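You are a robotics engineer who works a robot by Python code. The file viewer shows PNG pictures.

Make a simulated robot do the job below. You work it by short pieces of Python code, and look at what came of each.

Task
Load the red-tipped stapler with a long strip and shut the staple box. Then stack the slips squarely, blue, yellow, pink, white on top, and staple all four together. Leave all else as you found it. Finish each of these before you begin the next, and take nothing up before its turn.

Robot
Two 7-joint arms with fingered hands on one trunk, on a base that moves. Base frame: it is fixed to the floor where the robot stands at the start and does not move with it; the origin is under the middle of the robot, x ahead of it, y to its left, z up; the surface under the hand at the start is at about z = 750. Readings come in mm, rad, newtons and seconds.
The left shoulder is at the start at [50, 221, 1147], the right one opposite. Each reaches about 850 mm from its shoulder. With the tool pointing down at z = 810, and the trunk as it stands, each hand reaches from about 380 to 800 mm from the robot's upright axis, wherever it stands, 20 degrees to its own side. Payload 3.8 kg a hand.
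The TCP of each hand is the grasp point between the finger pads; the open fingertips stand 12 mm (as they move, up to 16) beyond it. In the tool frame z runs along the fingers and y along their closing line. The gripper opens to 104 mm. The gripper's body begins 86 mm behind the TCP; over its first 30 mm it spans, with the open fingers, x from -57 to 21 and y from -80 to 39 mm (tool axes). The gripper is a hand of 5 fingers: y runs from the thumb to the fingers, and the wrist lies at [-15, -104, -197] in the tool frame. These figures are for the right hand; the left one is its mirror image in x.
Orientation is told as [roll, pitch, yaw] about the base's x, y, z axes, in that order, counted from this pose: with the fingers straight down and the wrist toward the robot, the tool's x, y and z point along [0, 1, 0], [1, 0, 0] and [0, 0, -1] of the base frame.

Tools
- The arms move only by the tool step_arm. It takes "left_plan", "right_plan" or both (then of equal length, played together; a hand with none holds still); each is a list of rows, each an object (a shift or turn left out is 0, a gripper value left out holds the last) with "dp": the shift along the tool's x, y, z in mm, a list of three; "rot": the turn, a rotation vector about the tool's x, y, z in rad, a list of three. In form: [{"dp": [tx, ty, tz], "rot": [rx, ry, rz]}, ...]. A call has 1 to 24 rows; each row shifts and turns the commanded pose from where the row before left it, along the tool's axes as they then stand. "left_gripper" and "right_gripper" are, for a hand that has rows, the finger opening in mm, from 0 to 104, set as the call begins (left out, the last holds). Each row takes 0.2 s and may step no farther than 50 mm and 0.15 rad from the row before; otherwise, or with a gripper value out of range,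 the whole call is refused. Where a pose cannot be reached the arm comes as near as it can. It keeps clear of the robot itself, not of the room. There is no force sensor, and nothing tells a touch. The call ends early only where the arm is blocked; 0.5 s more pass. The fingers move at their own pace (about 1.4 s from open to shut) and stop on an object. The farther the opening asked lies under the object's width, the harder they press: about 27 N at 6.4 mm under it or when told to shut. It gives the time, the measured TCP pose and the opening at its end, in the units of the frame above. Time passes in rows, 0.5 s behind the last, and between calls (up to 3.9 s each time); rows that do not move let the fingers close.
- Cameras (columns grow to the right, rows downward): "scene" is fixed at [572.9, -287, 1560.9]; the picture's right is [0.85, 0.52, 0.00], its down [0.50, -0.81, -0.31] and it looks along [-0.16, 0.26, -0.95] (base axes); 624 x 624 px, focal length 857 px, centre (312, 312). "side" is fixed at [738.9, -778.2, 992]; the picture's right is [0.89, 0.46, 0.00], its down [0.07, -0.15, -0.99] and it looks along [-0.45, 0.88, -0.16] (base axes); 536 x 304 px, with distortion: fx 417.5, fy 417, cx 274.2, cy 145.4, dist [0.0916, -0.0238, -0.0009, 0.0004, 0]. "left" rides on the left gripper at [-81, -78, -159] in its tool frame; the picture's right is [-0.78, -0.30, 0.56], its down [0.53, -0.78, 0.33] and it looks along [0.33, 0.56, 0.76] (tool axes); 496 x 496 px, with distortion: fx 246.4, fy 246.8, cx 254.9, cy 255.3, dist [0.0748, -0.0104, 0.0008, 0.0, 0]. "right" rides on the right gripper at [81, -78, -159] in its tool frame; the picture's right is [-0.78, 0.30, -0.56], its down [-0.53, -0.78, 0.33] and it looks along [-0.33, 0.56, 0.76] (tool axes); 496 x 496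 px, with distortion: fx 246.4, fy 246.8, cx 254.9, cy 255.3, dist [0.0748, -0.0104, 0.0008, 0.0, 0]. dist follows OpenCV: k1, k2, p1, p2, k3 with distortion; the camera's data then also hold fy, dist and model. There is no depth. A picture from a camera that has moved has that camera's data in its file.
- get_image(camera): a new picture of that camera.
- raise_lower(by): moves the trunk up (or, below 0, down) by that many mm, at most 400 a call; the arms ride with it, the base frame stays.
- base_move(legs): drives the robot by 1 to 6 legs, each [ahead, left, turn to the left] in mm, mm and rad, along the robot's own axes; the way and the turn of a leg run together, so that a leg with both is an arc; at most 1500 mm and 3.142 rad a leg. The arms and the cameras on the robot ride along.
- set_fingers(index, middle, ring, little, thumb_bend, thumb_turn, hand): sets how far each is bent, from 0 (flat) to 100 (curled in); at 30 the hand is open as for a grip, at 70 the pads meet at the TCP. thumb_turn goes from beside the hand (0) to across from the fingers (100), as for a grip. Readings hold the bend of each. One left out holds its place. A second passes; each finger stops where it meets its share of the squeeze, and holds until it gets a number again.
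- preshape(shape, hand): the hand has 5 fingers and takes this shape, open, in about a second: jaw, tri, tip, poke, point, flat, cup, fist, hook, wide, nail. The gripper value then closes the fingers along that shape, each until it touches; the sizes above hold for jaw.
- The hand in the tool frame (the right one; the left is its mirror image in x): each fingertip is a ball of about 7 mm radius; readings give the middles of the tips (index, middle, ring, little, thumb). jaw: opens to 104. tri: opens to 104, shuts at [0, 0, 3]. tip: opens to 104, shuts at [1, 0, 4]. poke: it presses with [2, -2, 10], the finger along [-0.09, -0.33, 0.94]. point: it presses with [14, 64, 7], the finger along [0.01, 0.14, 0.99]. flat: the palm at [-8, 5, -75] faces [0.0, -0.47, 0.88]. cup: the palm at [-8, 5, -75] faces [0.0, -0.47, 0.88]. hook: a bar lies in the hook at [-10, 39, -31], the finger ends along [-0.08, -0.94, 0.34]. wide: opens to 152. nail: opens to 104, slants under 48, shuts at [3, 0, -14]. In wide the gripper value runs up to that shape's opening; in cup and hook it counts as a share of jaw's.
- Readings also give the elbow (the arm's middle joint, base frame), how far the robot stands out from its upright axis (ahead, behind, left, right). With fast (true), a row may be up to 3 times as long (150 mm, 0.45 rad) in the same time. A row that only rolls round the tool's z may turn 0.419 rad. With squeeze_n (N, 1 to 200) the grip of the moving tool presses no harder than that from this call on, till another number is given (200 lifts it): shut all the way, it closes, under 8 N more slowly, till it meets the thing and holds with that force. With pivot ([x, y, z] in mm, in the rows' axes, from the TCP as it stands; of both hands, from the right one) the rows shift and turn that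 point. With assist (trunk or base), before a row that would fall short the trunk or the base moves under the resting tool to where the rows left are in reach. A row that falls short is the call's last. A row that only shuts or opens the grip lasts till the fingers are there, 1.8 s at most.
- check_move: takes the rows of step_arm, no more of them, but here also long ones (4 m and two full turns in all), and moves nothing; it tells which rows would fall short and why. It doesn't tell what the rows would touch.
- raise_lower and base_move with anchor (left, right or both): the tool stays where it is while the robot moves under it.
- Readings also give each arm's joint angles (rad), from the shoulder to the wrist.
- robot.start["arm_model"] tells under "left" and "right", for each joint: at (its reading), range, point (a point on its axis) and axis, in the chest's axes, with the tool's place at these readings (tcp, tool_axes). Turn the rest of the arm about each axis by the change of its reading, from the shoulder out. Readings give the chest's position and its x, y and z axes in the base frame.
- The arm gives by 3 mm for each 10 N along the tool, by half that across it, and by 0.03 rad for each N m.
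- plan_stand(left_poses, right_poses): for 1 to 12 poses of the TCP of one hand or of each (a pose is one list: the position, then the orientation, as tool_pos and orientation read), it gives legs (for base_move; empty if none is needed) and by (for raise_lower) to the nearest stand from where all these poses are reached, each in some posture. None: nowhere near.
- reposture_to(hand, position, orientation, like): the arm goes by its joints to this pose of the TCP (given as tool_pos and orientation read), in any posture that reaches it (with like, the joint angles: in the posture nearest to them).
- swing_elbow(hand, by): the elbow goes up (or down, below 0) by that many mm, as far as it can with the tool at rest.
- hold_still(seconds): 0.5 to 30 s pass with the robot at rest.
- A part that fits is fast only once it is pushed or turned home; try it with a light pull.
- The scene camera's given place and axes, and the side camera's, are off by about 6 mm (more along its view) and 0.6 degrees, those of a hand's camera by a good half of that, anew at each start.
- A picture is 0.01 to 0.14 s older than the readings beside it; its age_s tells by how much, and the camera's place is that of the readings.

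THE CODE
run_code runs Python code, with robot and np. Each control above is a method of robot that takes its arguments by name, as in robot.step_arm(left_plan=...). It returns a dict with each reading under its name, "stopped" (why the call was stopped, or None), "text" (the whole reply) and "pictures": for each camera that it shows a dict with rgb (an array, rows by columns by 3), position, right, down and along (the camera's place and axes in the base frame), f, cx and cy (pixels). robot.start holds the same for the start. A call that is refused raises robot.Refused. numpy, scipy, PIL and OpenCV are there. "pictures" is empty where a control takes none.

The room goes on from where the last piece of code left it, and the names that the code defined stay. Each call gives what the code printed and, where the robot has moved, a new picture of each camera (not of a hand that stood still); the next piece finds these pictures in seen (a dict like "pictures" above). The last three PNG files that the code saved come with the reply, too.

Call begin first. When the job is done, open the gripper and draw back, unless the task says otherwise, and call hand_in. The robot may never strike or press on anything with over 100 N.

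Request:
begin()

```text
The code runs in /workdir/runs/start0.
time: 0.0
left_tool_pos: [554.3, -0.7, 980.0]
left_orientation: [-0.001, 0.0, 0.0]
left_finger_gap: 103.7
left_shape: jaw
left_bend: [30.0, 30.0, 30.0, 30.0, 30.0, 97.0]
left_fingertips: [[-6.5, 57.6, 3.3], [10.8, 60.0, 4.9], [28.3, 60.0, 0.2], [43.2, 56.2, -18.7], [-0.3, -58.9, 2.1]]
left_joint angles: [0.991, 0.033, -0.648, 1.721, 0.155, -1.862, 0.677]
left_elbow: [285.0, 212.4, 970.8]
right_tool_pos: [426.2, -417.6, 951.7]
right_orientation: [-0.001, 0.0, 0.0]
right_finger_gap: 103.8
right_shape: jaw
right_bend: [30.0, 30.0, 30.0, 30.0, 30.0, 97.0]
right_fingertips: [[5.8, 58.6, 2.4], [-11.2, 58.9, 4.3], [-27.8, 59.2, -0.7], [-42.6, 57.6, -18.7], [0.1, -59.2, 2.1]]
right_joint angles: [-0.148, 0.986, 0.618, 2.169, 1.066, -1.45, 0.208]
right_elbow: [31.2, -477.0, 998.8]
trunk travel left (down, up): [-225.0, 231.0]
robot x, y, heading: [1.2, -2.9, -0.0]
stands out: [630.0, 316.0, 301.0, 545.0]
chest position: [12.2, 0.5, 1151.9]
chest axes: [[0.99, 0.0, -0.141], [0.0, 1.0, 0.0001], [0.141, -0.0001, 0.99]]
at 0 s; pictures: scene, right, left, side
```

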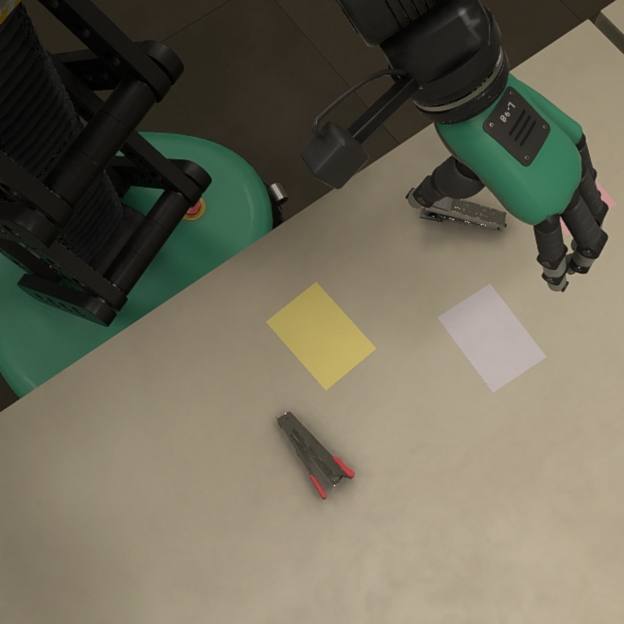

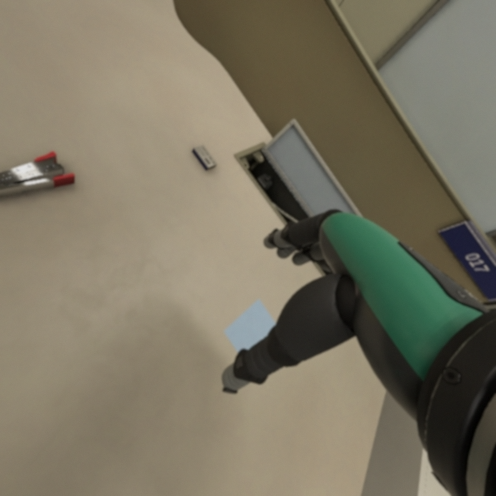

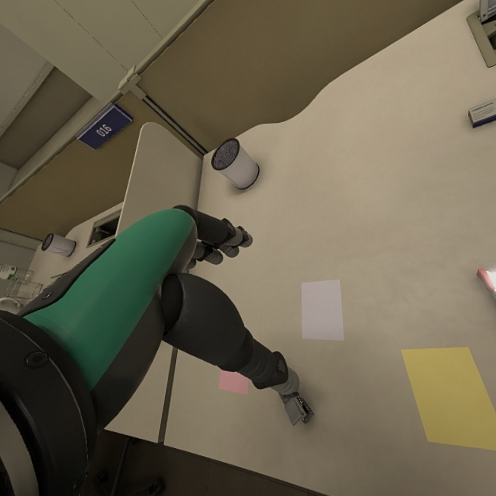

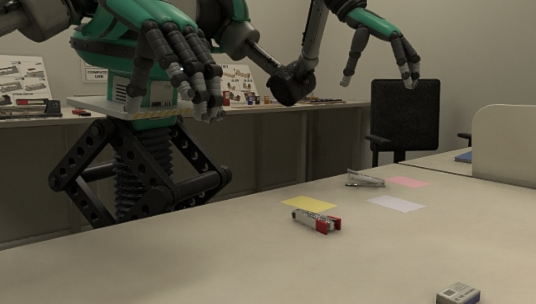

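```python
import numpy as np, cv2, json
from PIL import Image
from scipy.spatial.transform import Rotation as Rot
np.set_printoptions(precision=3, suppress=True, linewidth=160)
S=robot.start
print(S.keys())
for k,v in S['pictures'].items():
    print(k,{a:(b if a!='rgb' else b.shape) for a,b in v.items()})
print(json.dumps(S['arm_model'],default=lambda o:np.array(o).tolist()))
print([x for x in dir(robot) if not x.startswith('_')])
def crop(p,box,scale,name,grid=0):
    im=p['rgb'] if isinstance(p,dict) else p
    x0,y0,x1,y1=[int(round(b)) for b in box]
    x0=max(x0,0);y0=max(y0,0);x1=min(x1,im.shape[1]);y1=min(y1,im.shape[0])
    c=cv2.resize(np.ascontiguousarray(im[y0:y1,x0:x1]),None,fx=scale,fy=scale,interpolation=cv2.INTER_CUBIC)
    if grid:
        for x in range((x0//grid+1)*grid,x1,grid):
            X=int((x-x0+.5)*scale); cv2.line(c,(X,0),(X,8),(255,255,0),1); cv2.putText(c,str(x),(X-12,20),0,0.38,(255,255,0),1)
        for y in range((y0//grid+1)*grid,y1,grid):
            Y=int((y-y0+.5)*scale); cv2.line(c,(0,Y),(8,Y),(255,255,0),1); cv2.putText(c,str(y),(10,Y+4),0,0.38,(255,255,0),1)
    if name: Image.fromarray(c).save(name)
    return c
P=S['pictures']
crop(P['scene'],(260,390,380,510),8,'a.png',10)
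crop(P['side'],(270,150,500,304),5,'b.png',20)
crop(P['right'],(0,110,240,230),5,'c.png',20)
```

```text
dict_keys(['stopped', 'text', 'time', 'left_tool_pos', 'left_orientation', 'left_finger_gap', 'left_shape', 'left_bend', 'left_fingertips', 'left_joint angles', 'left_elbow', 'right_tool_pos', 'right_orientation', 'right_finger_gap', 'right_shape', 'right_bend', 'right_fingertips', 'right_joint angles', 'right_elbow', 'trunk travel left (down, up)', 'robot x, y, heading', 'stands out', 'chest position', 'chest axes', 'pictures', 'arm_model'])
scene {'position': array([ 572.9, -287. , 1560.9]), 'right': array([0.852, 0.524, 0.   ]), 'down': array([ 0.498, -0.809, -0.311]), 'along': array([-0.163,  0.265, -0.951]), 'f': 857.2, 'cx': 312.0, 'cy': 312.0, 'age_s': 0.087, 'rgb': (624, 624, 3)}
right {'position': array([ 347.2, -335.8, 1112.1]), 'right': array([ 0.296, -0.776,  0.557]), 'down': array([-0.776, -0.535, -0.333]), 'along': array([ 0.556, -0.335, -0.761]), 'f': 246.4, 'cx': 254.9, 'cy': 255.3, 'fy': 246.8, 'dist': array([ 0.075, -0.01 ,  0.001,  0.   ,  0.   ]), 'model': 'radial', 'age_s': 0.076, 'rgb': (496, 496, 3)}
left {'position': array([ 474.7,  -83. , 1138.3]), 'right': array([-0.296, -0.777, -0.556]), 'down': array([-0.778,  0.534, -0.332]), 'along': array([ 0.555,  0.334, -0.762]), 'f': 246.4, 'cx': 254.9, 'cy': 255.3, 'fy': 246.8, 'dist': array([ 0.075, -0.01 ,  0.001,  0.   ,  0.   ]), 'model': 'radial', 'age_s': 0.09, 'rgb': (496, 496, 3)}
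side {'position': array([ 738.9, -778.2,  992. ]), 'right': array([0.89 , 0.455, 0.   ]), 'down': array([ 0.074, -0.146, -0.987]), 'along': array([-0.449,  0.878, -0.164]), 'f': 417.5, 'cx': 274.2, 'cy': 145.4, 'fy': 417.0, 'dist': array([ 0.092, -0.024, -0.001,  0.   ,  0.   ]), 'model': 'radial', 'age_s': 0.095, 'rgb': (304, 536, 3)}
{"left": {"at": [0.99117, 0.03316, -0.64717, 1.72055, 0.15499, -1.86192, 0.67789], "range": [[-1.15192, 2.96706], [-0.40143, 2.56563], [-2.56563, 2.56563], [0.03491, 2.51327], [-2.86234, 2.86234], [-2.00713, 2.00713], [-3.00197, 3.00197]], "point": [[39.7, 152.2, 0.2], [39.7, 221.2, 0.2], [113.0, 224.1, -47.7], [297.4, 213.0, -140.2], [357.8, 148.3, -76.6], [430.0, 14.3, 86.5], [468.9, 14.4, 47.7]], "axis": [[0.0, -1.0, 0.0001], [0.5475, 0.0001, 0.8368], [-0.8363, -0.033, 0.5472], [-0.308, -0.7974, -0.5189], [-0.3236, 0.6007, -0.731], [-0.4425, -0.779, -0.4442], [-0.7083, -0.0003, 0.7059]], "slides": [false, false, false, false, false, false, false], "tcp": [561.2, -0.6, -94.1], "tool_axes": [[-0.0004, 1.0, 0.0], [0.99, 0.0004, 0.1408], [0.1408, 0.0001, -0.99]]}, "right": {"at": [-0.14783, 0.98559, 0.61767, 2.16927, 1.06727, -1.45037, 0.20822], "range": [[-1.15192, 2.96706], [-0.40143, 2.56563], [-2.56563, 2.56563], [0.03491, 2.51327], [-2.86234, 2.86234], [-2.00713, 2.00713], [-3.00197, 3.00197]], "point": [[39.7, -151.9, 0.2], [39.7, -221.0, 0.3], [32.6, -294.0, -47.6], [41.9, -473.9, -148.7], [135.4, -478.0, -92.8], [307.3, -432.2, 41.8], [346.3, -432.3, 2.9]], "axis": [[0.0, -1.0, 0.0001], [-0.9891, 0.0, 0.1472], [-0.0813, -0.8337, -0.5463], [-0.4729, -0.4502, 0.7574], [0.7707, 0.2053, 0.6032], [0.1459, -0.9784, 0.1466], [0.7084, -0.0002, -0.7058]], "slides": [false, false, false, false, false, false, false], "tcp": [438.5, -417.3, -138.8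], "tool_axes": [[0.0, 1.0, -0.0002], [0.99, 0.0, 0.141], [0.141, -0.0002, -0.99]]}}
['Refused', 'start']
at 0 s; pictures: a.png, b.png, c.png
```

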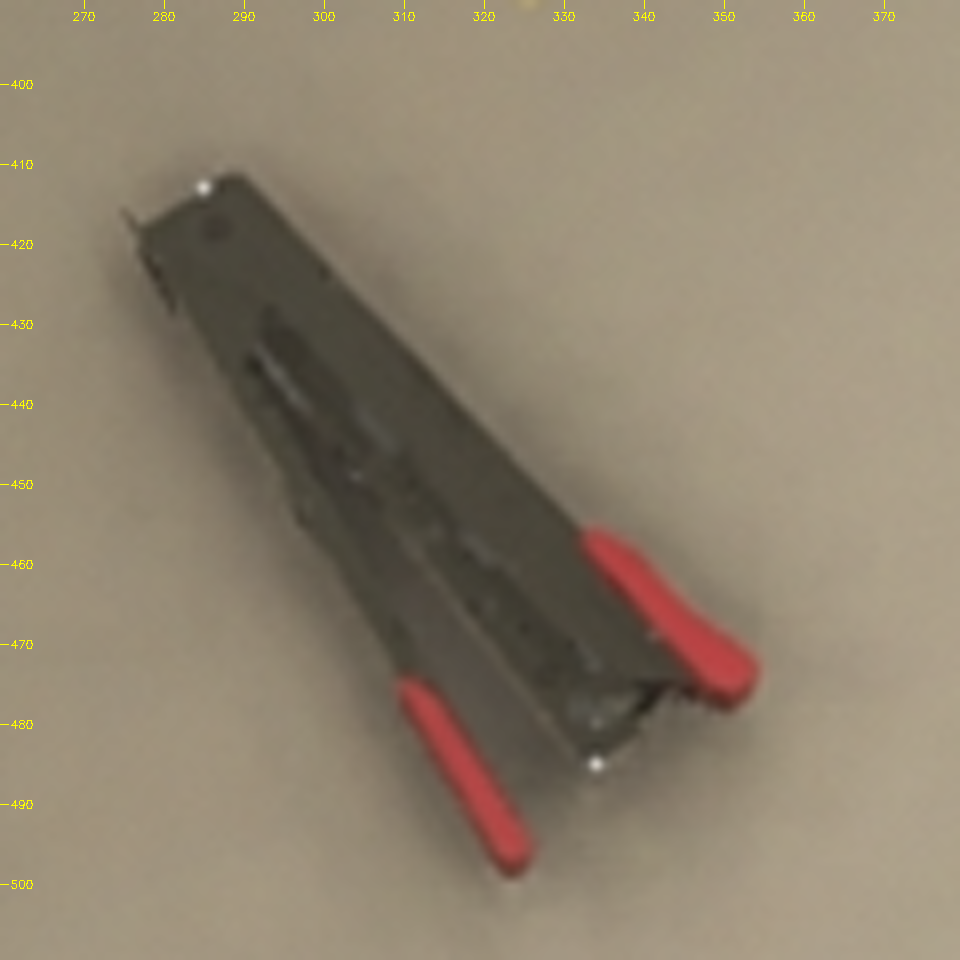

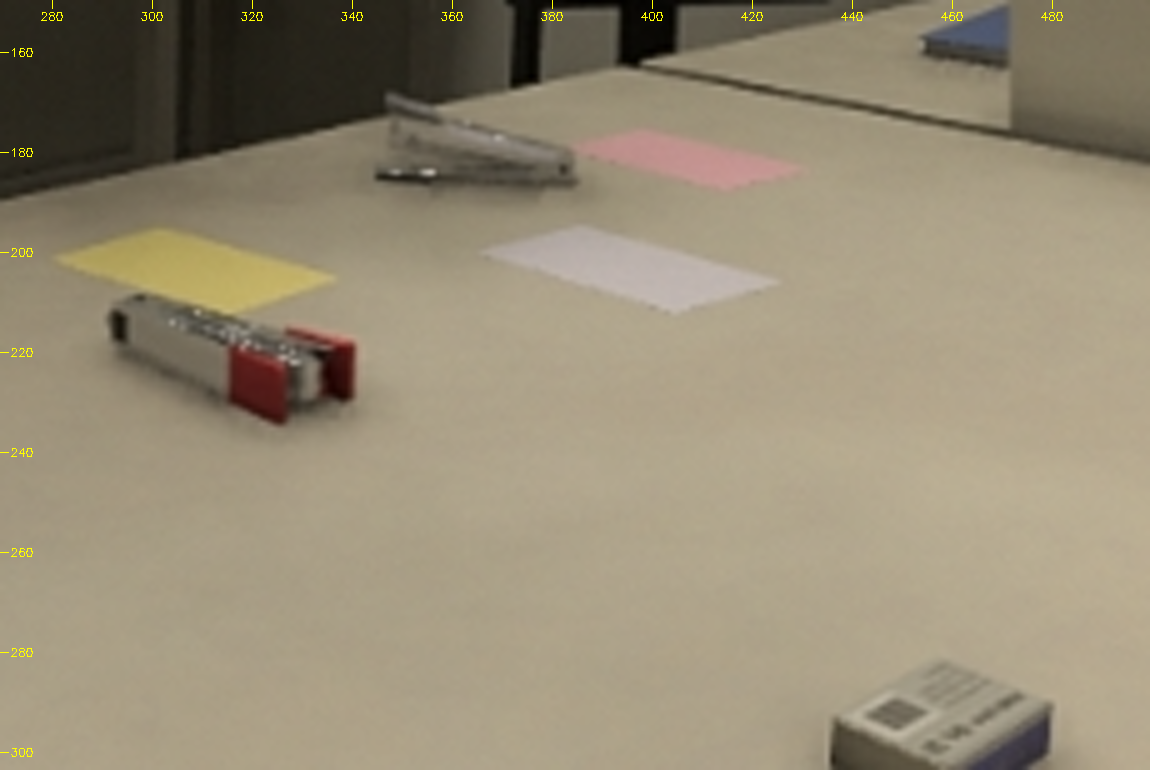

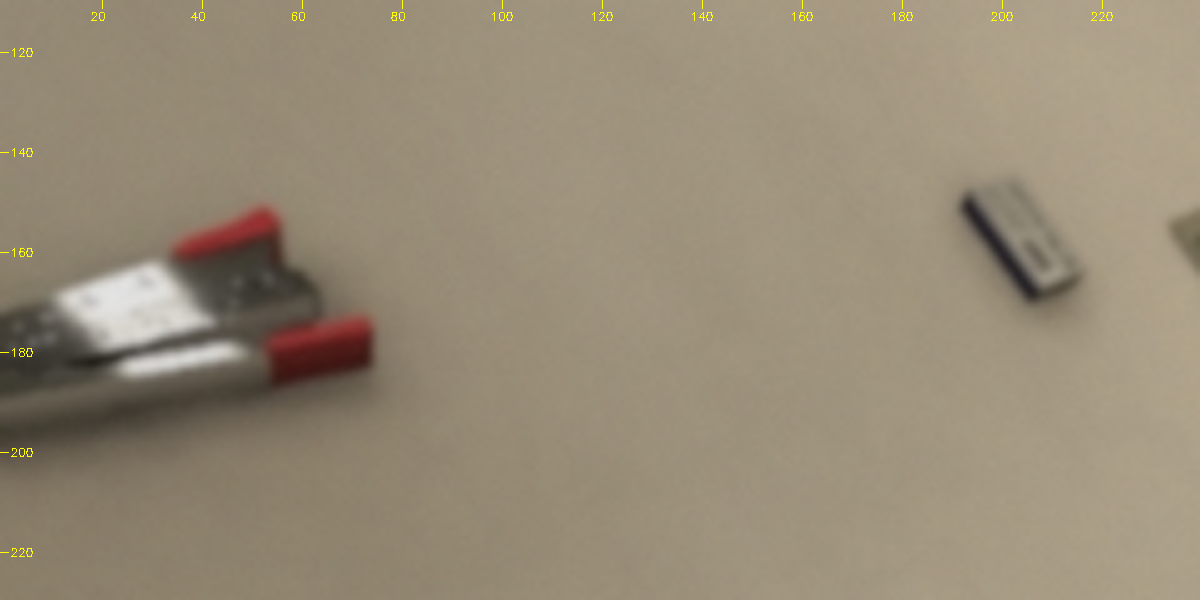

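```python
def camR(p): 
    M=np.array([p['right'],p['down'],p['along']],float).T
    U,_,Vt=np.linalg.svd(M); return U@Vt
def camK(p): return np.array([[p['f'],0,p['cx']],[0,p.get('fy',p['f']),p['cy']],[0,0,1.]])
def camD(p): return np.array(p.get('dist',np.zeros(5)),float)
def ray(p,uv):
    n=cv2.undistortPointsIter(np.array([[uv]],float),camK(p),camD(p),None,None,(3,50,1e-9))[0,0]
    d=camR(p)@np.array([n[0],n[1],1.]); return np.array(p['position'],float),d/np.linalg.norm(d)
def onz(p,uv,z=750):
    o,d=ray(p,uv); return o+d*(z-o[2])/d[2]
def proj(p,X):
    X=np.atleast_2d(np.array(X,float)); c=(X-p['position'])@camR(p)
    return cv2.projectPoints(c,np.zeros(3),np.zeros(3),camK(p),camD(p))[0].reshape(-1,2).squeeze()
def tri(obs):
    A=np.zeros((3,3));b=np.zeros(3);rs=[ray(p,uv) for p,uv in obs]
    for o,d in rs:
        M=np.eye(3)-np.outer(d,d);A+=M;b+=M@o
    X=np.linalg.solve(A,b)
    return X,[round(float(np.linalg.norm(np.cross(X-o,d))),1) for o,d in rs]
R0=np.array([[0,1,0],[1,0,0],[0,0,-1.]]).T
def o2R(o): return Rot.from_euler('xyz',o).as_matrix()@R0
def R2o(R): return Rot.from_matrix(R@R0.T).as_euler('xyz')
for nm,uv in [('y1',(267,322)),('y2',(317,282)),('y3',(376,348)),('y4',(326,390)),('w1',(438,318)),('w2',(491,284)),('w3',(546,357)),('w4',(494,392)),('edge1',(0,411)),('edge2',(590,19))]:
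    print(nm,onz(P['scene'],uv))
for nm,uv in [('hinge',(283,415)),('basetip',(324,498)),('toptip',(353,475)),('mag',(334,485))]:
    print(nm,onz(P['scene'],uv,768))
print('box',onz(P['right'],(204,158),760),onz(P['side'],(458,293),765),onz(P['left'],(483,112),760))
print(tri([(P['right'],(205,156)),(P['side'],(458,292)),(P['left'],(484,109))]))
print('blue',[onz(P['right'],u) for u in [(259,299),(224,330),(238,352),(275,322)]])
print('pink',[onz(P['side'],u) for u in [(384,179),(398,175.5),(430,183.5),(415,187.5)]])
print('y',tri([(P['scene'],(376,348)),(P['side'],(337,205)),(P['left'],(402,350))]))
print('y',tri([(P['scene'],(317,282)),(P['side'],(302,195)),(P['left'],(428,441))]))
print('w',tri([(P['scene'],(546,357)),(P['side'],(425.5,206)),(P['left'],(302,282))]))
print('w',tri([(P['scene'],(438,318)),(P['side'],(366,200)),(P['left'],(344,340))]))
crop(P['left'],(400,0,496,150),6,'a.png',20)
crop(P['right'],(180,80,400,300),4,'b.png',20)
crop(P['side'],(0,40,330,140),4,'c.png',20)
```

```text
y1 [401.397 -93.453 750.   ]
y2 [421.559 -31.482 750.   ]
y3 [506.93  -59.919 750.   ]
y4 [ 487.023 -121.64   750.   ]
w1 [543.769  -0.944 750.   ]
w2 [571.756  58.44  750.   ]
w3 [653.203  19.371 750.   ]
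w4 [626.232 -38.284 750.   ]
edge1 [ 231.453 -303.09   750.   ]
edge2 [518.173 396.254 750.   ]
hinge [ 467.071 -166.848  768.   ]
basetip [ 539.503 -211.924  768.   ]
toptip [ 551.357 -180.32   768.   ]
mag [ 541.21  -197.183  768.   ]
box [ 724.532 -320.71   760.   ] [ 720.318 -317.536  765.   ] [ 731.444 -307.439  760.   ]
(array([ 725.824, -314.243,  764.476]), [6.1, 5.7, 8.4])
blue [array([ 536.788, -533.302,  750.   ]), array([ 458.786, -491.046,  750.   ]), array([ 439.27 , -526.811,  750.   ]), array([ 514.513, -579.262,  750.   ])]
pink [array([528.707, 205.208, 750.   ]), array([550.816, 256.853, 750.   ]), array([629.26 , 211.226, 750.   ]), array([605.29, 159.38, 750.  ])]
y (array([504.799, -59.194, 755.532]), [3.3, 2.8, 2.8])
y (array([421.007, -30.499, 756.024]), [3.1, 1.8, 3.1])
w (array([649.415,  18.589, 754.726]), [3.5, 4.3, 2.1])
w (array([541.992,  -0.264, 754.883]), [3.0, 1.7, 2.5])
at 0 s; pictures: a.png, b.png, c.png
```

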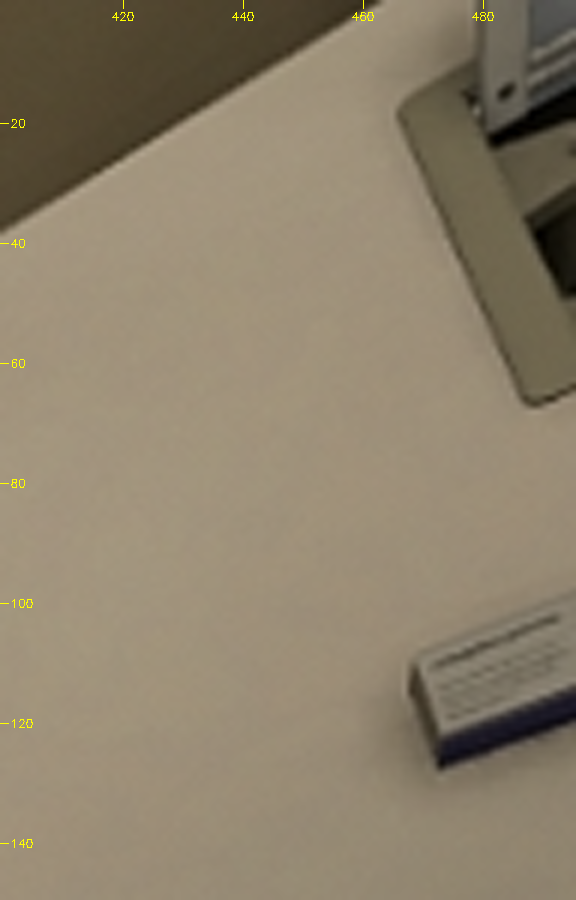

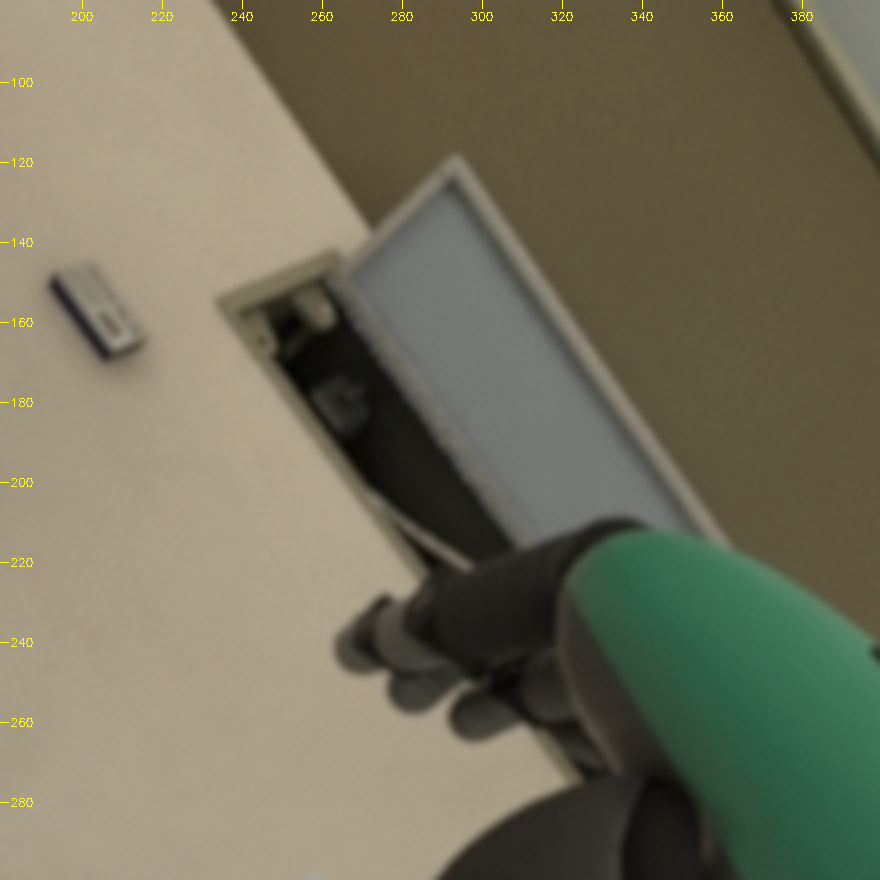

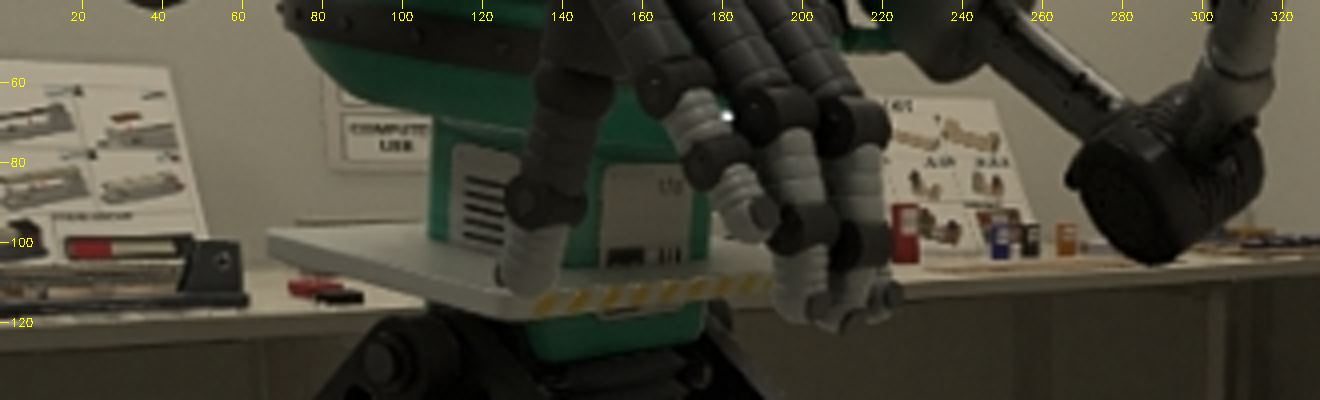

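```python
import time, pickle
ST={'r':S}
CMD={}
LOG=[]
def upd(r):
    ST['r']=r; return r
def meas(h,r=None):
    r=r or ST['r']; return np.array(r[h+'_tool_pos'],float),o2R(r[h+'_orientation'])
def sync(h=None):
    for k in ([h] if h else ['left','right']): CMD[k]=meas(k)
sync()
def rows_to(p0,Ra,p1,Rb,step=30,rstep=0.12,n=None):
    rv=Rot.from_matrix(Ra.T@Rb).as_rotvec()
    if n is None: n=max(1,int(np.ceil(np.linalg.norm(p1-p0)/step-1e-6)),int(np.ceil(np.linalg.norm(rv)/rstep-1e-6)))
    rows=[];R=Ra.copy()
    for i in range(n):
        rows.append({'dp':(R.T@((p1-p0)/n)).tolist(),'rot':(rv/n).tolist()})
        R=R@Rot.from_rotvec(rv/n).as_matrix()
    return rows
def apply_rows(p,R,rows):
    p=p.copy();R=R.copy()
    for w in rows:
        p=p+R@np.array(w.get('dp',[0,0,0]),float);R=R@Rot.from_rotvec(w.get('rot',[0,0,0])).as_matrix()
    return p,R
def status(h):
    r=ST['r'];p,R=meas(h);pc,Rc=CMD[h]
    print(h,'t',r['time'],'pos',p,'ori',np.array(r[h+'_orientation']),'err',p-pc,Rot.from_matrix(R@Rc.T).as_rotvec(),'gap',r[h+'_finger_gap'],'q',np.array(r[h+'_joint angles']).round(2),'stop',r['stopped'])
def play(h,rows,grip=None,quiet=False,**kw):
    for i in range(0,len(rows),24):
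        a={h+'_plan':rows[i:i+24]}
        if grip is not None and i==0: a[h+'_gripper']=float(grip)
        r=upd(robot.step_arm(**a,**kw))
        CMD[h]=apply_rows(*CMD[h],rows[i:i+24])
        if r['stopped']:
            print('STOPPED',r['stopped']); status(h); sync(h); return r
    if not quiet: status(h)
    return r
def go(h,p=None,R=None,step=30,rstep=0.12,grip=None,quiet=False,n=None,**kw):
    p0,Ra=CMD[h]
    p=p0 if p is None else np.array(p,float)
    R=Ra if R is None else (o2R(R) if np.ndim(R)==1 else R)
    return play(h,rows_to(p0,Ra,p,R,step,rstep,n),grip,quiet,**kw)
def chk(h,p,R):
    p0,Ra=CMD[h];R=o2R(R) if np.ndim(R)==1 else R
    rows=rows_to(p0,Ra,np.array(p,float),R,60,0.25)
    return robot.check_move(**{h+'_plan':rows})['text']
def snap(c,tag=''):
    r=robot.get_image(camera=c);p=r['pictures'][c]
    p=dict(p);p['cam']=c;p['tag']=tag
    rr=r if 'left_tool_pos' in r else ST['r']
    if c in('left','right'): p['tool']=meas(c,rr);p['tips']=np.array(rr[c+'_fingertips']);p['cmd']=CMD[c]
    LOG.append(p);p['id']=len(LOG)-1
    return p
for c in ['scene','side','left','right']: snap(c,'start')
print(chk('left',[540,-120,830],[0,0,0]))
r=go('left',[540,-120,850],[0,0,0])
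print(r['text']); print(r['pictures'].keys())
p=snap('left','v1')
uv=proj(p,[510,-190,760]);print(uv)
crop(p,(uv[0]-80,uv[1]-80,uv[0]+80,uv[1]+80),6,'a.png',20)
```

```text
every row is in reach
left fingertips at the last pose, as now bent (base frame): [[597.0, -126.0, 827.0], [598.0, -109.0, 826.0], [599.0, -92.0, 830.0], [596.0, -77.0, 849.0], [480.0, -120.0, 828.0]]
left t 1.9 pos [ 540.8 -117.5  846.5] ori [0. 0. 0.] err [ 0.8  2.5 -3.5] [0. 0. 0.] gap 103.7 q [ 1.06 -0.04 -1.12  1.38  0.23 -1.54  1.1 ] stop None
time: 1.9
left_tool_pos: [540.8, -117.5, 846.5]
left_orientation: [0.0, 0.0, 0.0]
left_finger_gap: 103.7
left_shape: jaw
left_bend: [30.0, 30.0, 30.0, 30.0, 30.0, 97.0]
left_fingertips: [[-6.5, 57.6, 3.3], [10.8, 60.0, 4.9], [28.3, 60.0, 0.2], [43.2, 56.2, -18.7], [-0.3, -58.9, 2.1]]
left_joint angles: [1.061, -0.037, -1.119, 1.384, 0.23, -1.541, 1.098]
left_elbow: [288.3, 182.9, 979.6]
right_tool_pos: [426.3, -417.4, 952.0]
right_orientation: [-0.001, 0.0, 0.0]
right_finger_gap: 103.8
right_shape: jaw
right_bend: [30.0, 30.0, 30.0, 30.0, 30.0, 97.0]
right_fingertips: [[5.8, 58.6, 2.4], [-11.2, 58.9, 4.3], [-27.8, 59.2, -0.7], [-42.6, 57.6, -18.7], [0.1, -59.2, 2.1]]
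right_joint angles: [-0.148, 0.986, 0.616, 2.168, 1.066, -1.449, 0.208]
right_elbow: [31.7, -472.1, 1002.8]
left joints allow a turn about the tool's z of: [2.094, -0.698]
trunk travel left (down, up): [-225.0, 231.0]
robot x, y, heading: [1.2, -2.9, -0.0]
stands out: [617.0, 316.0, 301.0, 545.0]
chest position: [11.8, 0.7, 1152.4]
chest axes: [[0.9901, 0.0, -0.1403], [0.0, 1.0, -0.0001], [0.1403, 0.0001, 0.9901]]
dict_keys([])
[387.423 313.01 ]
at 2 s; pictures: scene, left, side, a.png
```

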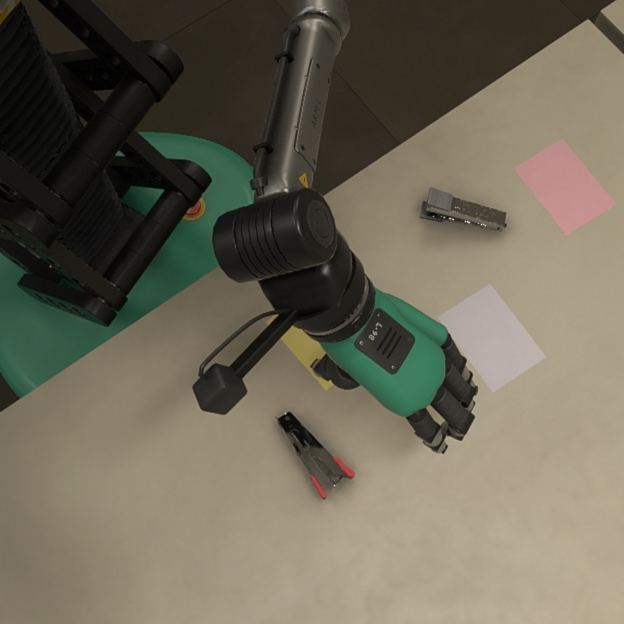

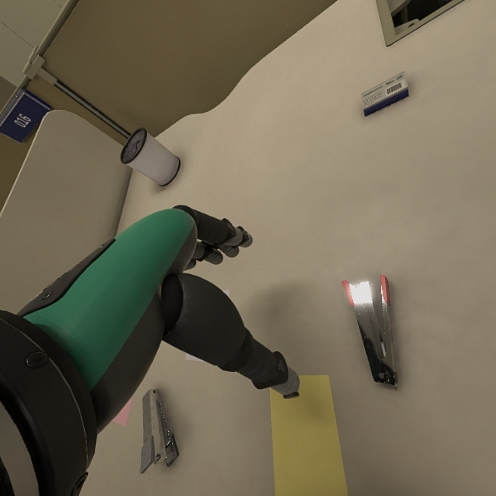

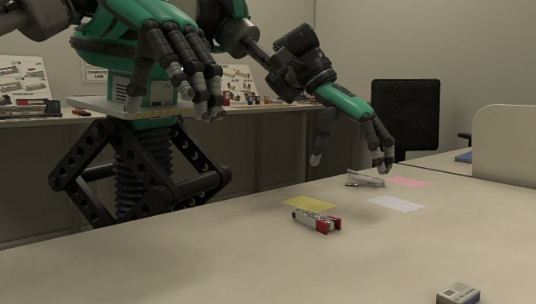

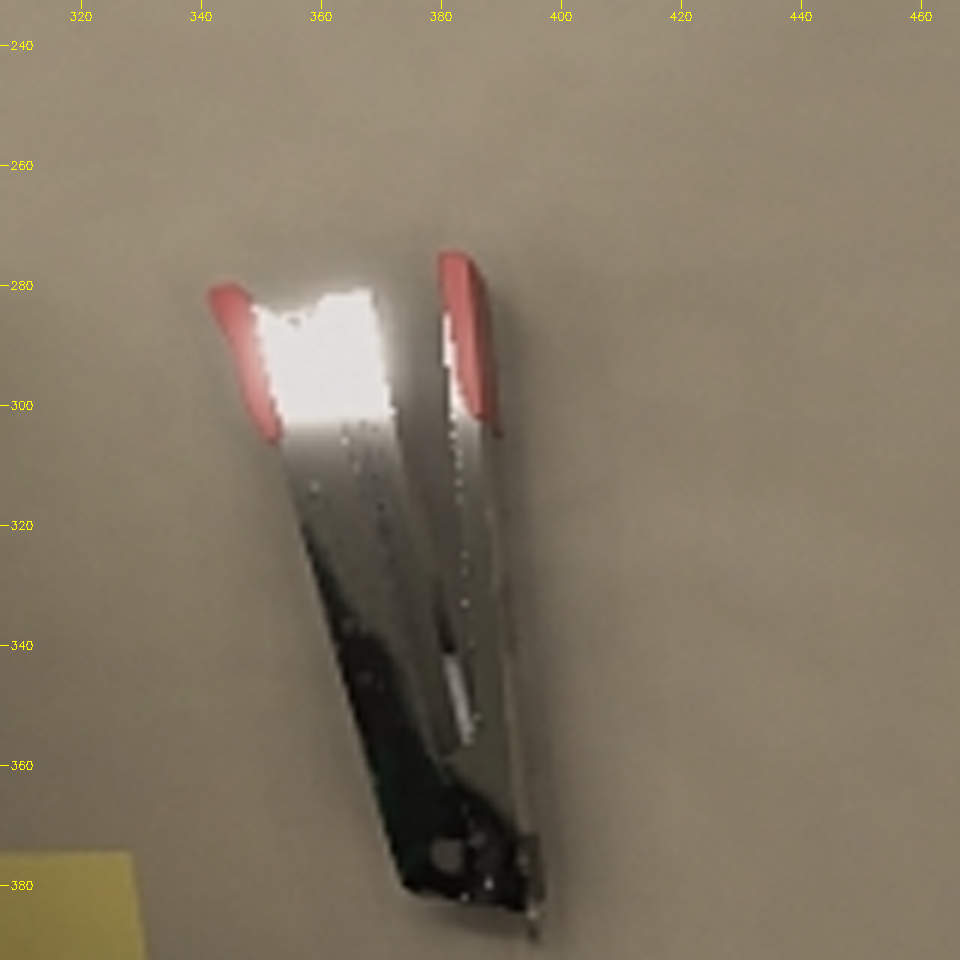

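```python
print(LOG[-1]['tool'], LOG[-1]['position'])
r=play('left',[{'dp':[0,0,0]}]*2)
r=upd(robot.hold_still(seconds=1)); status('left')
r=go('left',[580,-150,800],[0,0,0],step=20)
r=upd(robot.hold_still(seconds=0.5)); status('left')
p=snap('left','v2')
uv=proj(p,[510,-190,760]);print(uv)
crop(p,(uv[0]-80,uv[1]-80,uv[0]+80,uv[1]+80),6,'a.png',20)
uv=proj(p,[726,-314,760]);print(uv)
crop(p,(uv[0]-50,uv[1]-50,uv[0]+50,uv[1]+50),8,'b.png',20)
```

```text
(array([ 540.8, -117.5,  846.5]), array([[ 0.,  1.,  0.],
       [ 1.,  0.,  0.],
       [ 0.,  0., -1.]])) [ 462.1 -200.6 1003.7]
left t 2.3 pos [ 541.  -117.6  846.7] ori [-0.001  0.     0.   ] err [ 1.   2.4 -3.3] [-0.001  0.     0.   ] gap 103.7 q [ 1.06 -0.04 -1.12  1.39  0.23 -1.54  1.1 ] stop None
left t 3.3 pos [ 541.1 -117.6  846.7] ori [-0.001  0.     0.   ] err [ 1.1  2.4 -3.3] [-0.001  0.     0.   ] gap 103.7 q [ 1.06 -0.04 -1.12  1.39  0.23 -1.54  1.1 ] stop None
left t 4.6 pos [ 578.1 -149.5  799.6] ori [0.    0.002 0.   ] err [-1.9  0.5 -0.4] [0.    0.002 0.   ] gap 103.7 q [ 1.24 -0.15 -1.36  1.    0.44 -1.27  1.21] stop None
left t 5.1 pos [ 578.2 -149.1  799.3] ori [-0.001  0.     0.   ] err [-1.8  0.9 -0.7] [-0.001  0.     0.   ] gap 103.7 q [ 1.24 -0.15 -1.36  1.    0.43 -1.27  1.21] stop None
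[366.078 374.469]
[364.588  95.08 ]
at 5 s; pictures: scene, left, side, a.png, b.png
```

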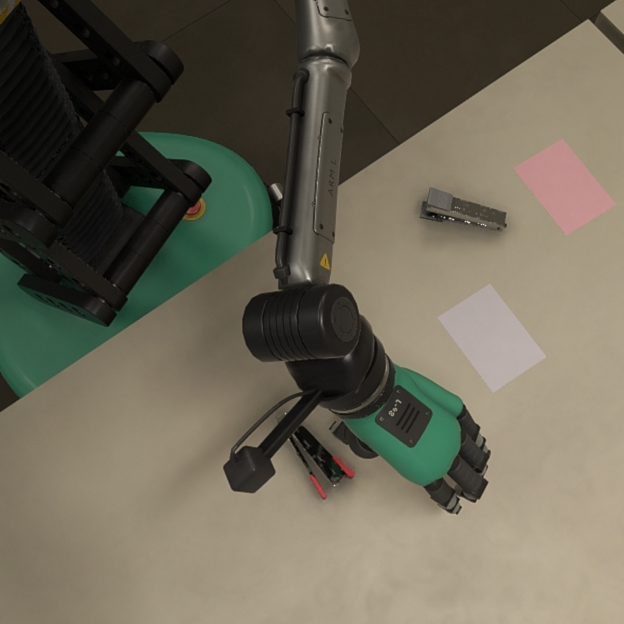

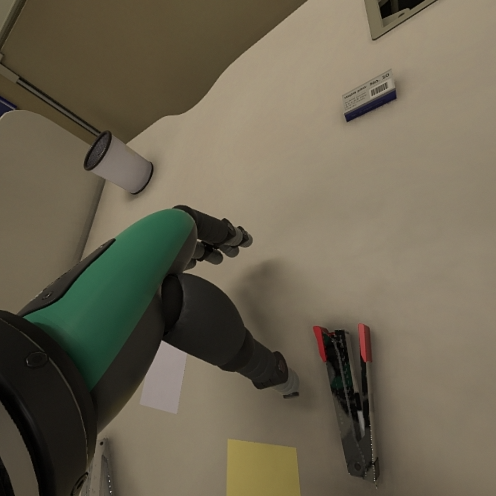

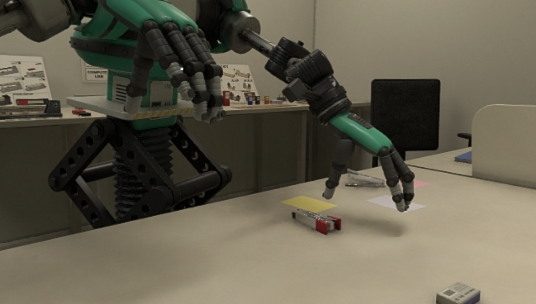

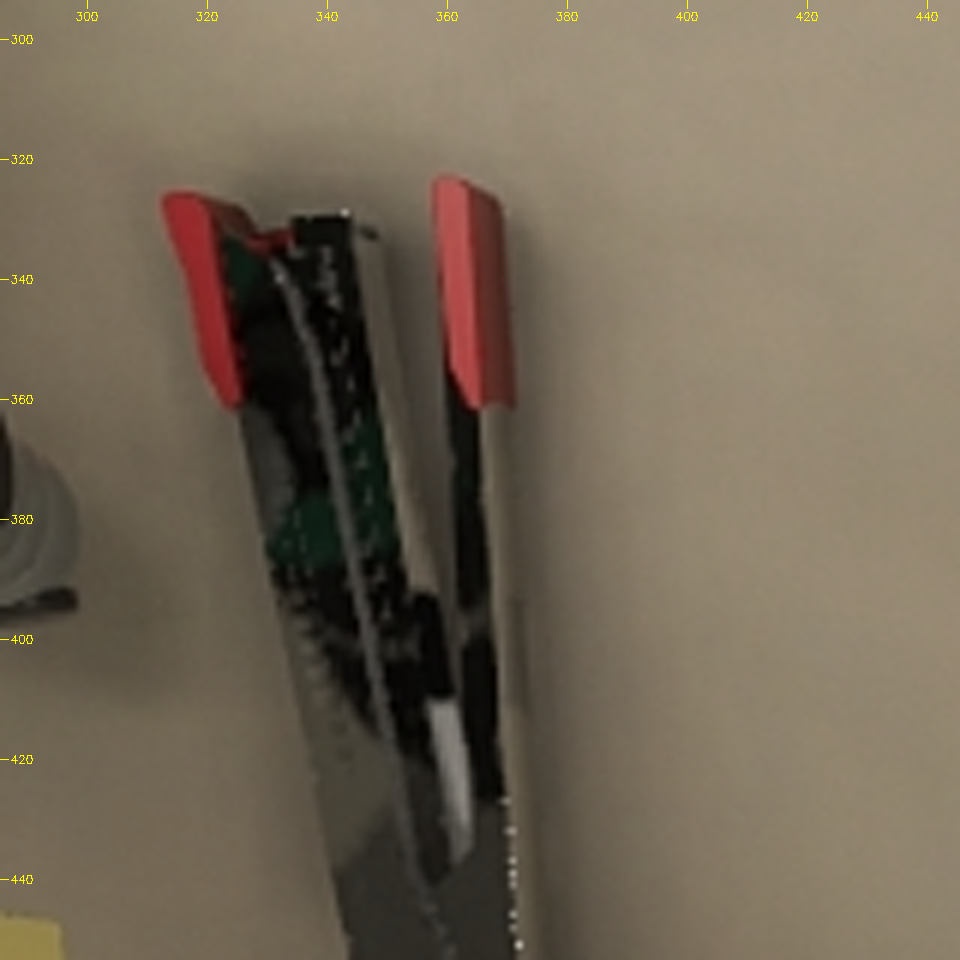

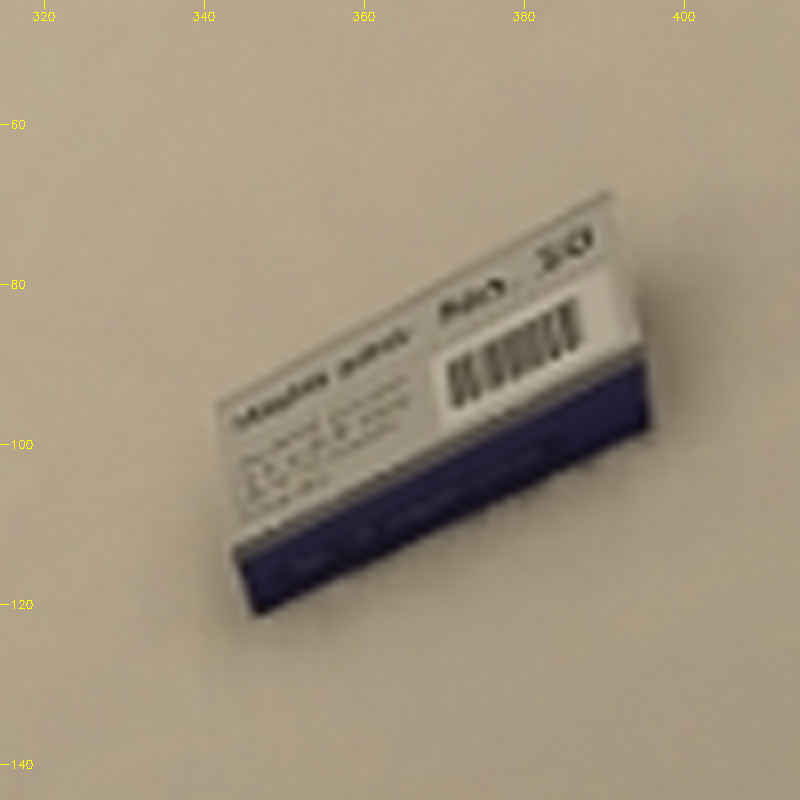

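```python
AM=S['arm_model']
def fk_chest(h,q,full=False):
    m=AM[h];R=np.eye(3);t=np.zeros(3);pts=[];axs=[]
    for i in range(7):
        a=np.array(m['axis'][i]);a=a/np.linalg.norm(a);c=np.array(m['point'][i])
        pts.append(R@c+t);axs.append(R@a)
        Ri=Rot.from_rotvec(a*(q[i]-m['at'][i])).as_matrix()
        t=t+R@(c-Ri@c);R=R@Ri
    p=R@np.array(m['tcp'])+t;U,_,Vt=np.linalg.svd(R@np.array(m['tool_axes']).T);Rt=U@Vt
    return (p,Rt,np.array(pts),np.array(axs)) if full else (p,Rt)
def chest(r=None):
    r=r or ST['r'];U,_,Vt=np.linalg.svd(np.array(r['chest axes']).T);return np.array(r['chest position'],float),U@Vt
def fk(h,q,ch=None):
    c,C=ch or chest();p,R,pts,_=fk_chest(h,q,True);return c+C@p,C@R,c+pts@C.T
def ik(h,p,R,q0=None,ch=None,it=80,center=0.05):
    c,C=ch or chest();pt=C.T@(np.array(p,float)-c);Rt=C.T@R
    rg=np.array(AM[h]['range']);mid=rg.mean(1);half=(rg[:,1]-rg[:,0])/2
    q=np.array(ST['r'][h+'_joint angles'] if q0 is None else q0,float)
    for k in range(it):
        pc,Rc,pts,axs=fk_chest(h,q,True)
        e=np.r_[(pt-pc)/300,Rot.from_matrix(Rt@Rc.T).as_rotvec()]
        J=np.vstack([np.cross(axs,pc-pts).T/300,axs.T])
        Ji=J.T@np.linalg.inv(J@J.T+1e-3*np.eye(6))
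        dq=Ji@e
        if k<it-15: dq=dq+(np.eye(7)-np.linalg.pinv(J)@J)@(-center*10*((q-mid)/half)**3)
        n=np.abs(dq).max()
        if n>0.3: dq*=0.3/n
        q=np.clip(q+dq,rg[:,0]+0.03,rg[:,1]-0.03)
    pc,Rc=fk_chest(h,q)
    return q,np.linalg.norm(pt-pc),np.linalg.norm(Rot.from_matrix(Rt@Rc.T).as_rotvec()),np.minimum(q-rg[:,0],rg[:,1]-q).min()
r=ST['r'];print(fk('left',r['left_joint angles'])[0],r['left_tool_pos'])
go('left',[560,-20,900],[0,0,0]);snap('left','c')
print(chk('right',[640,-440,830],[0,0,0]))
go('right',[500,-520,850],[0,0,0]);p=snap('right','c');Image.fromarray(p['rgb']).save('a.png')
go('right',[720,-400,820],[0,0,0]);p=snap('right','c')
uv=proj(p,[726,-314,760]);print(uv)
crop(p,(uv[0]-60,uv[1]-60,uv[0]+60,uv[1]+60),8,'b.png',20)
for p in LOG:
    if 'tool' in p:
        t,R=p['tool'];print(p['cam'],R.T@(p['position']-t),Rot.from_matrix(R.T@camR(p)).as_rotvec(),'cmd',p['cmd'][1].T@(p['position']-p['cmd'][0]))
```

```text
[ 579.398 -148.88   799.195] [578.2, -149.1, 799.3]
left t 6.7 pos [557.4 -21.6 900.3] ori [-0.003 -0.002  0.   ] err [-2.6 -1.6  0.3] [-0.003 -0.002 -0.   ] gap 103.7 q [ 1.37  0.35 -1.32  1.66  0.65 -1.5   1.22] stop None
every row is in reach
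right fingertips at the last pose, as now bent (base frame): [[698.0, -434.0, 828.0], [699.0, -451.0, 827.0], [699.0, -468.0, 831.0], [697.0, -483.0, 850.0], [581.0, -440.0, 829.0]]
right t 8.5 pos [ 501.8 -519.4  849.9] ori [-0.001  0.002  0.   ] err [ 1.8  0.6 -0.1] [-0.001  0.002  0.   ] gap 103.9 q [ 0.12  1.04  0.22  1.58  1.1  -1.11 -0.11] stop None
right t 10.9 pos [ 721.6 -399.2  823.5] ori [-0.001  0.002  0.   ] err [1.6 0.8 3.5] [-0.001  0.002  0.   ] gap 103.9 q [ 1.2   0.46 -0.41  0.59  0.71 -0.96 -0.22] stop None
[135.894 262.844]
left [ -82.458  -79.6   -158.218] [-0.675 -0.67  -2.507] cmd [ -82.458  -79.6   -158.218]
right [  81.64   -79.    -160.482] [-0.674  0.673  2.506] cmd [  81.64   -79.    -160.482]
left [ -83.1  -78.7 -157.2] [-0.675 -0.67  -2.508] cmd [ -80.6  -77.9 -153.7]
left [ -82.457  -78.5   -157.018] [-0.674 -0.67  -2.506] cmd [ -81.4  -80.3 -156.4]
left [ -80.979  -78.88  -159.616] [-0.674 -0.669 -2.507] cmd [ -82.1  -81.8 -160. ]
right [  80.44   -78.62  -159.924] [-0.671  0.672  2.506] cmd [  81.2  -76.5 -159.9]
right [  80.641  -79.919 -159.321] [-0.671  0.674  2.507] cmd [  81.6  -78.  -162.9]
at 11 s; pictures: scene, right, left, side, a.png, b.png
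```

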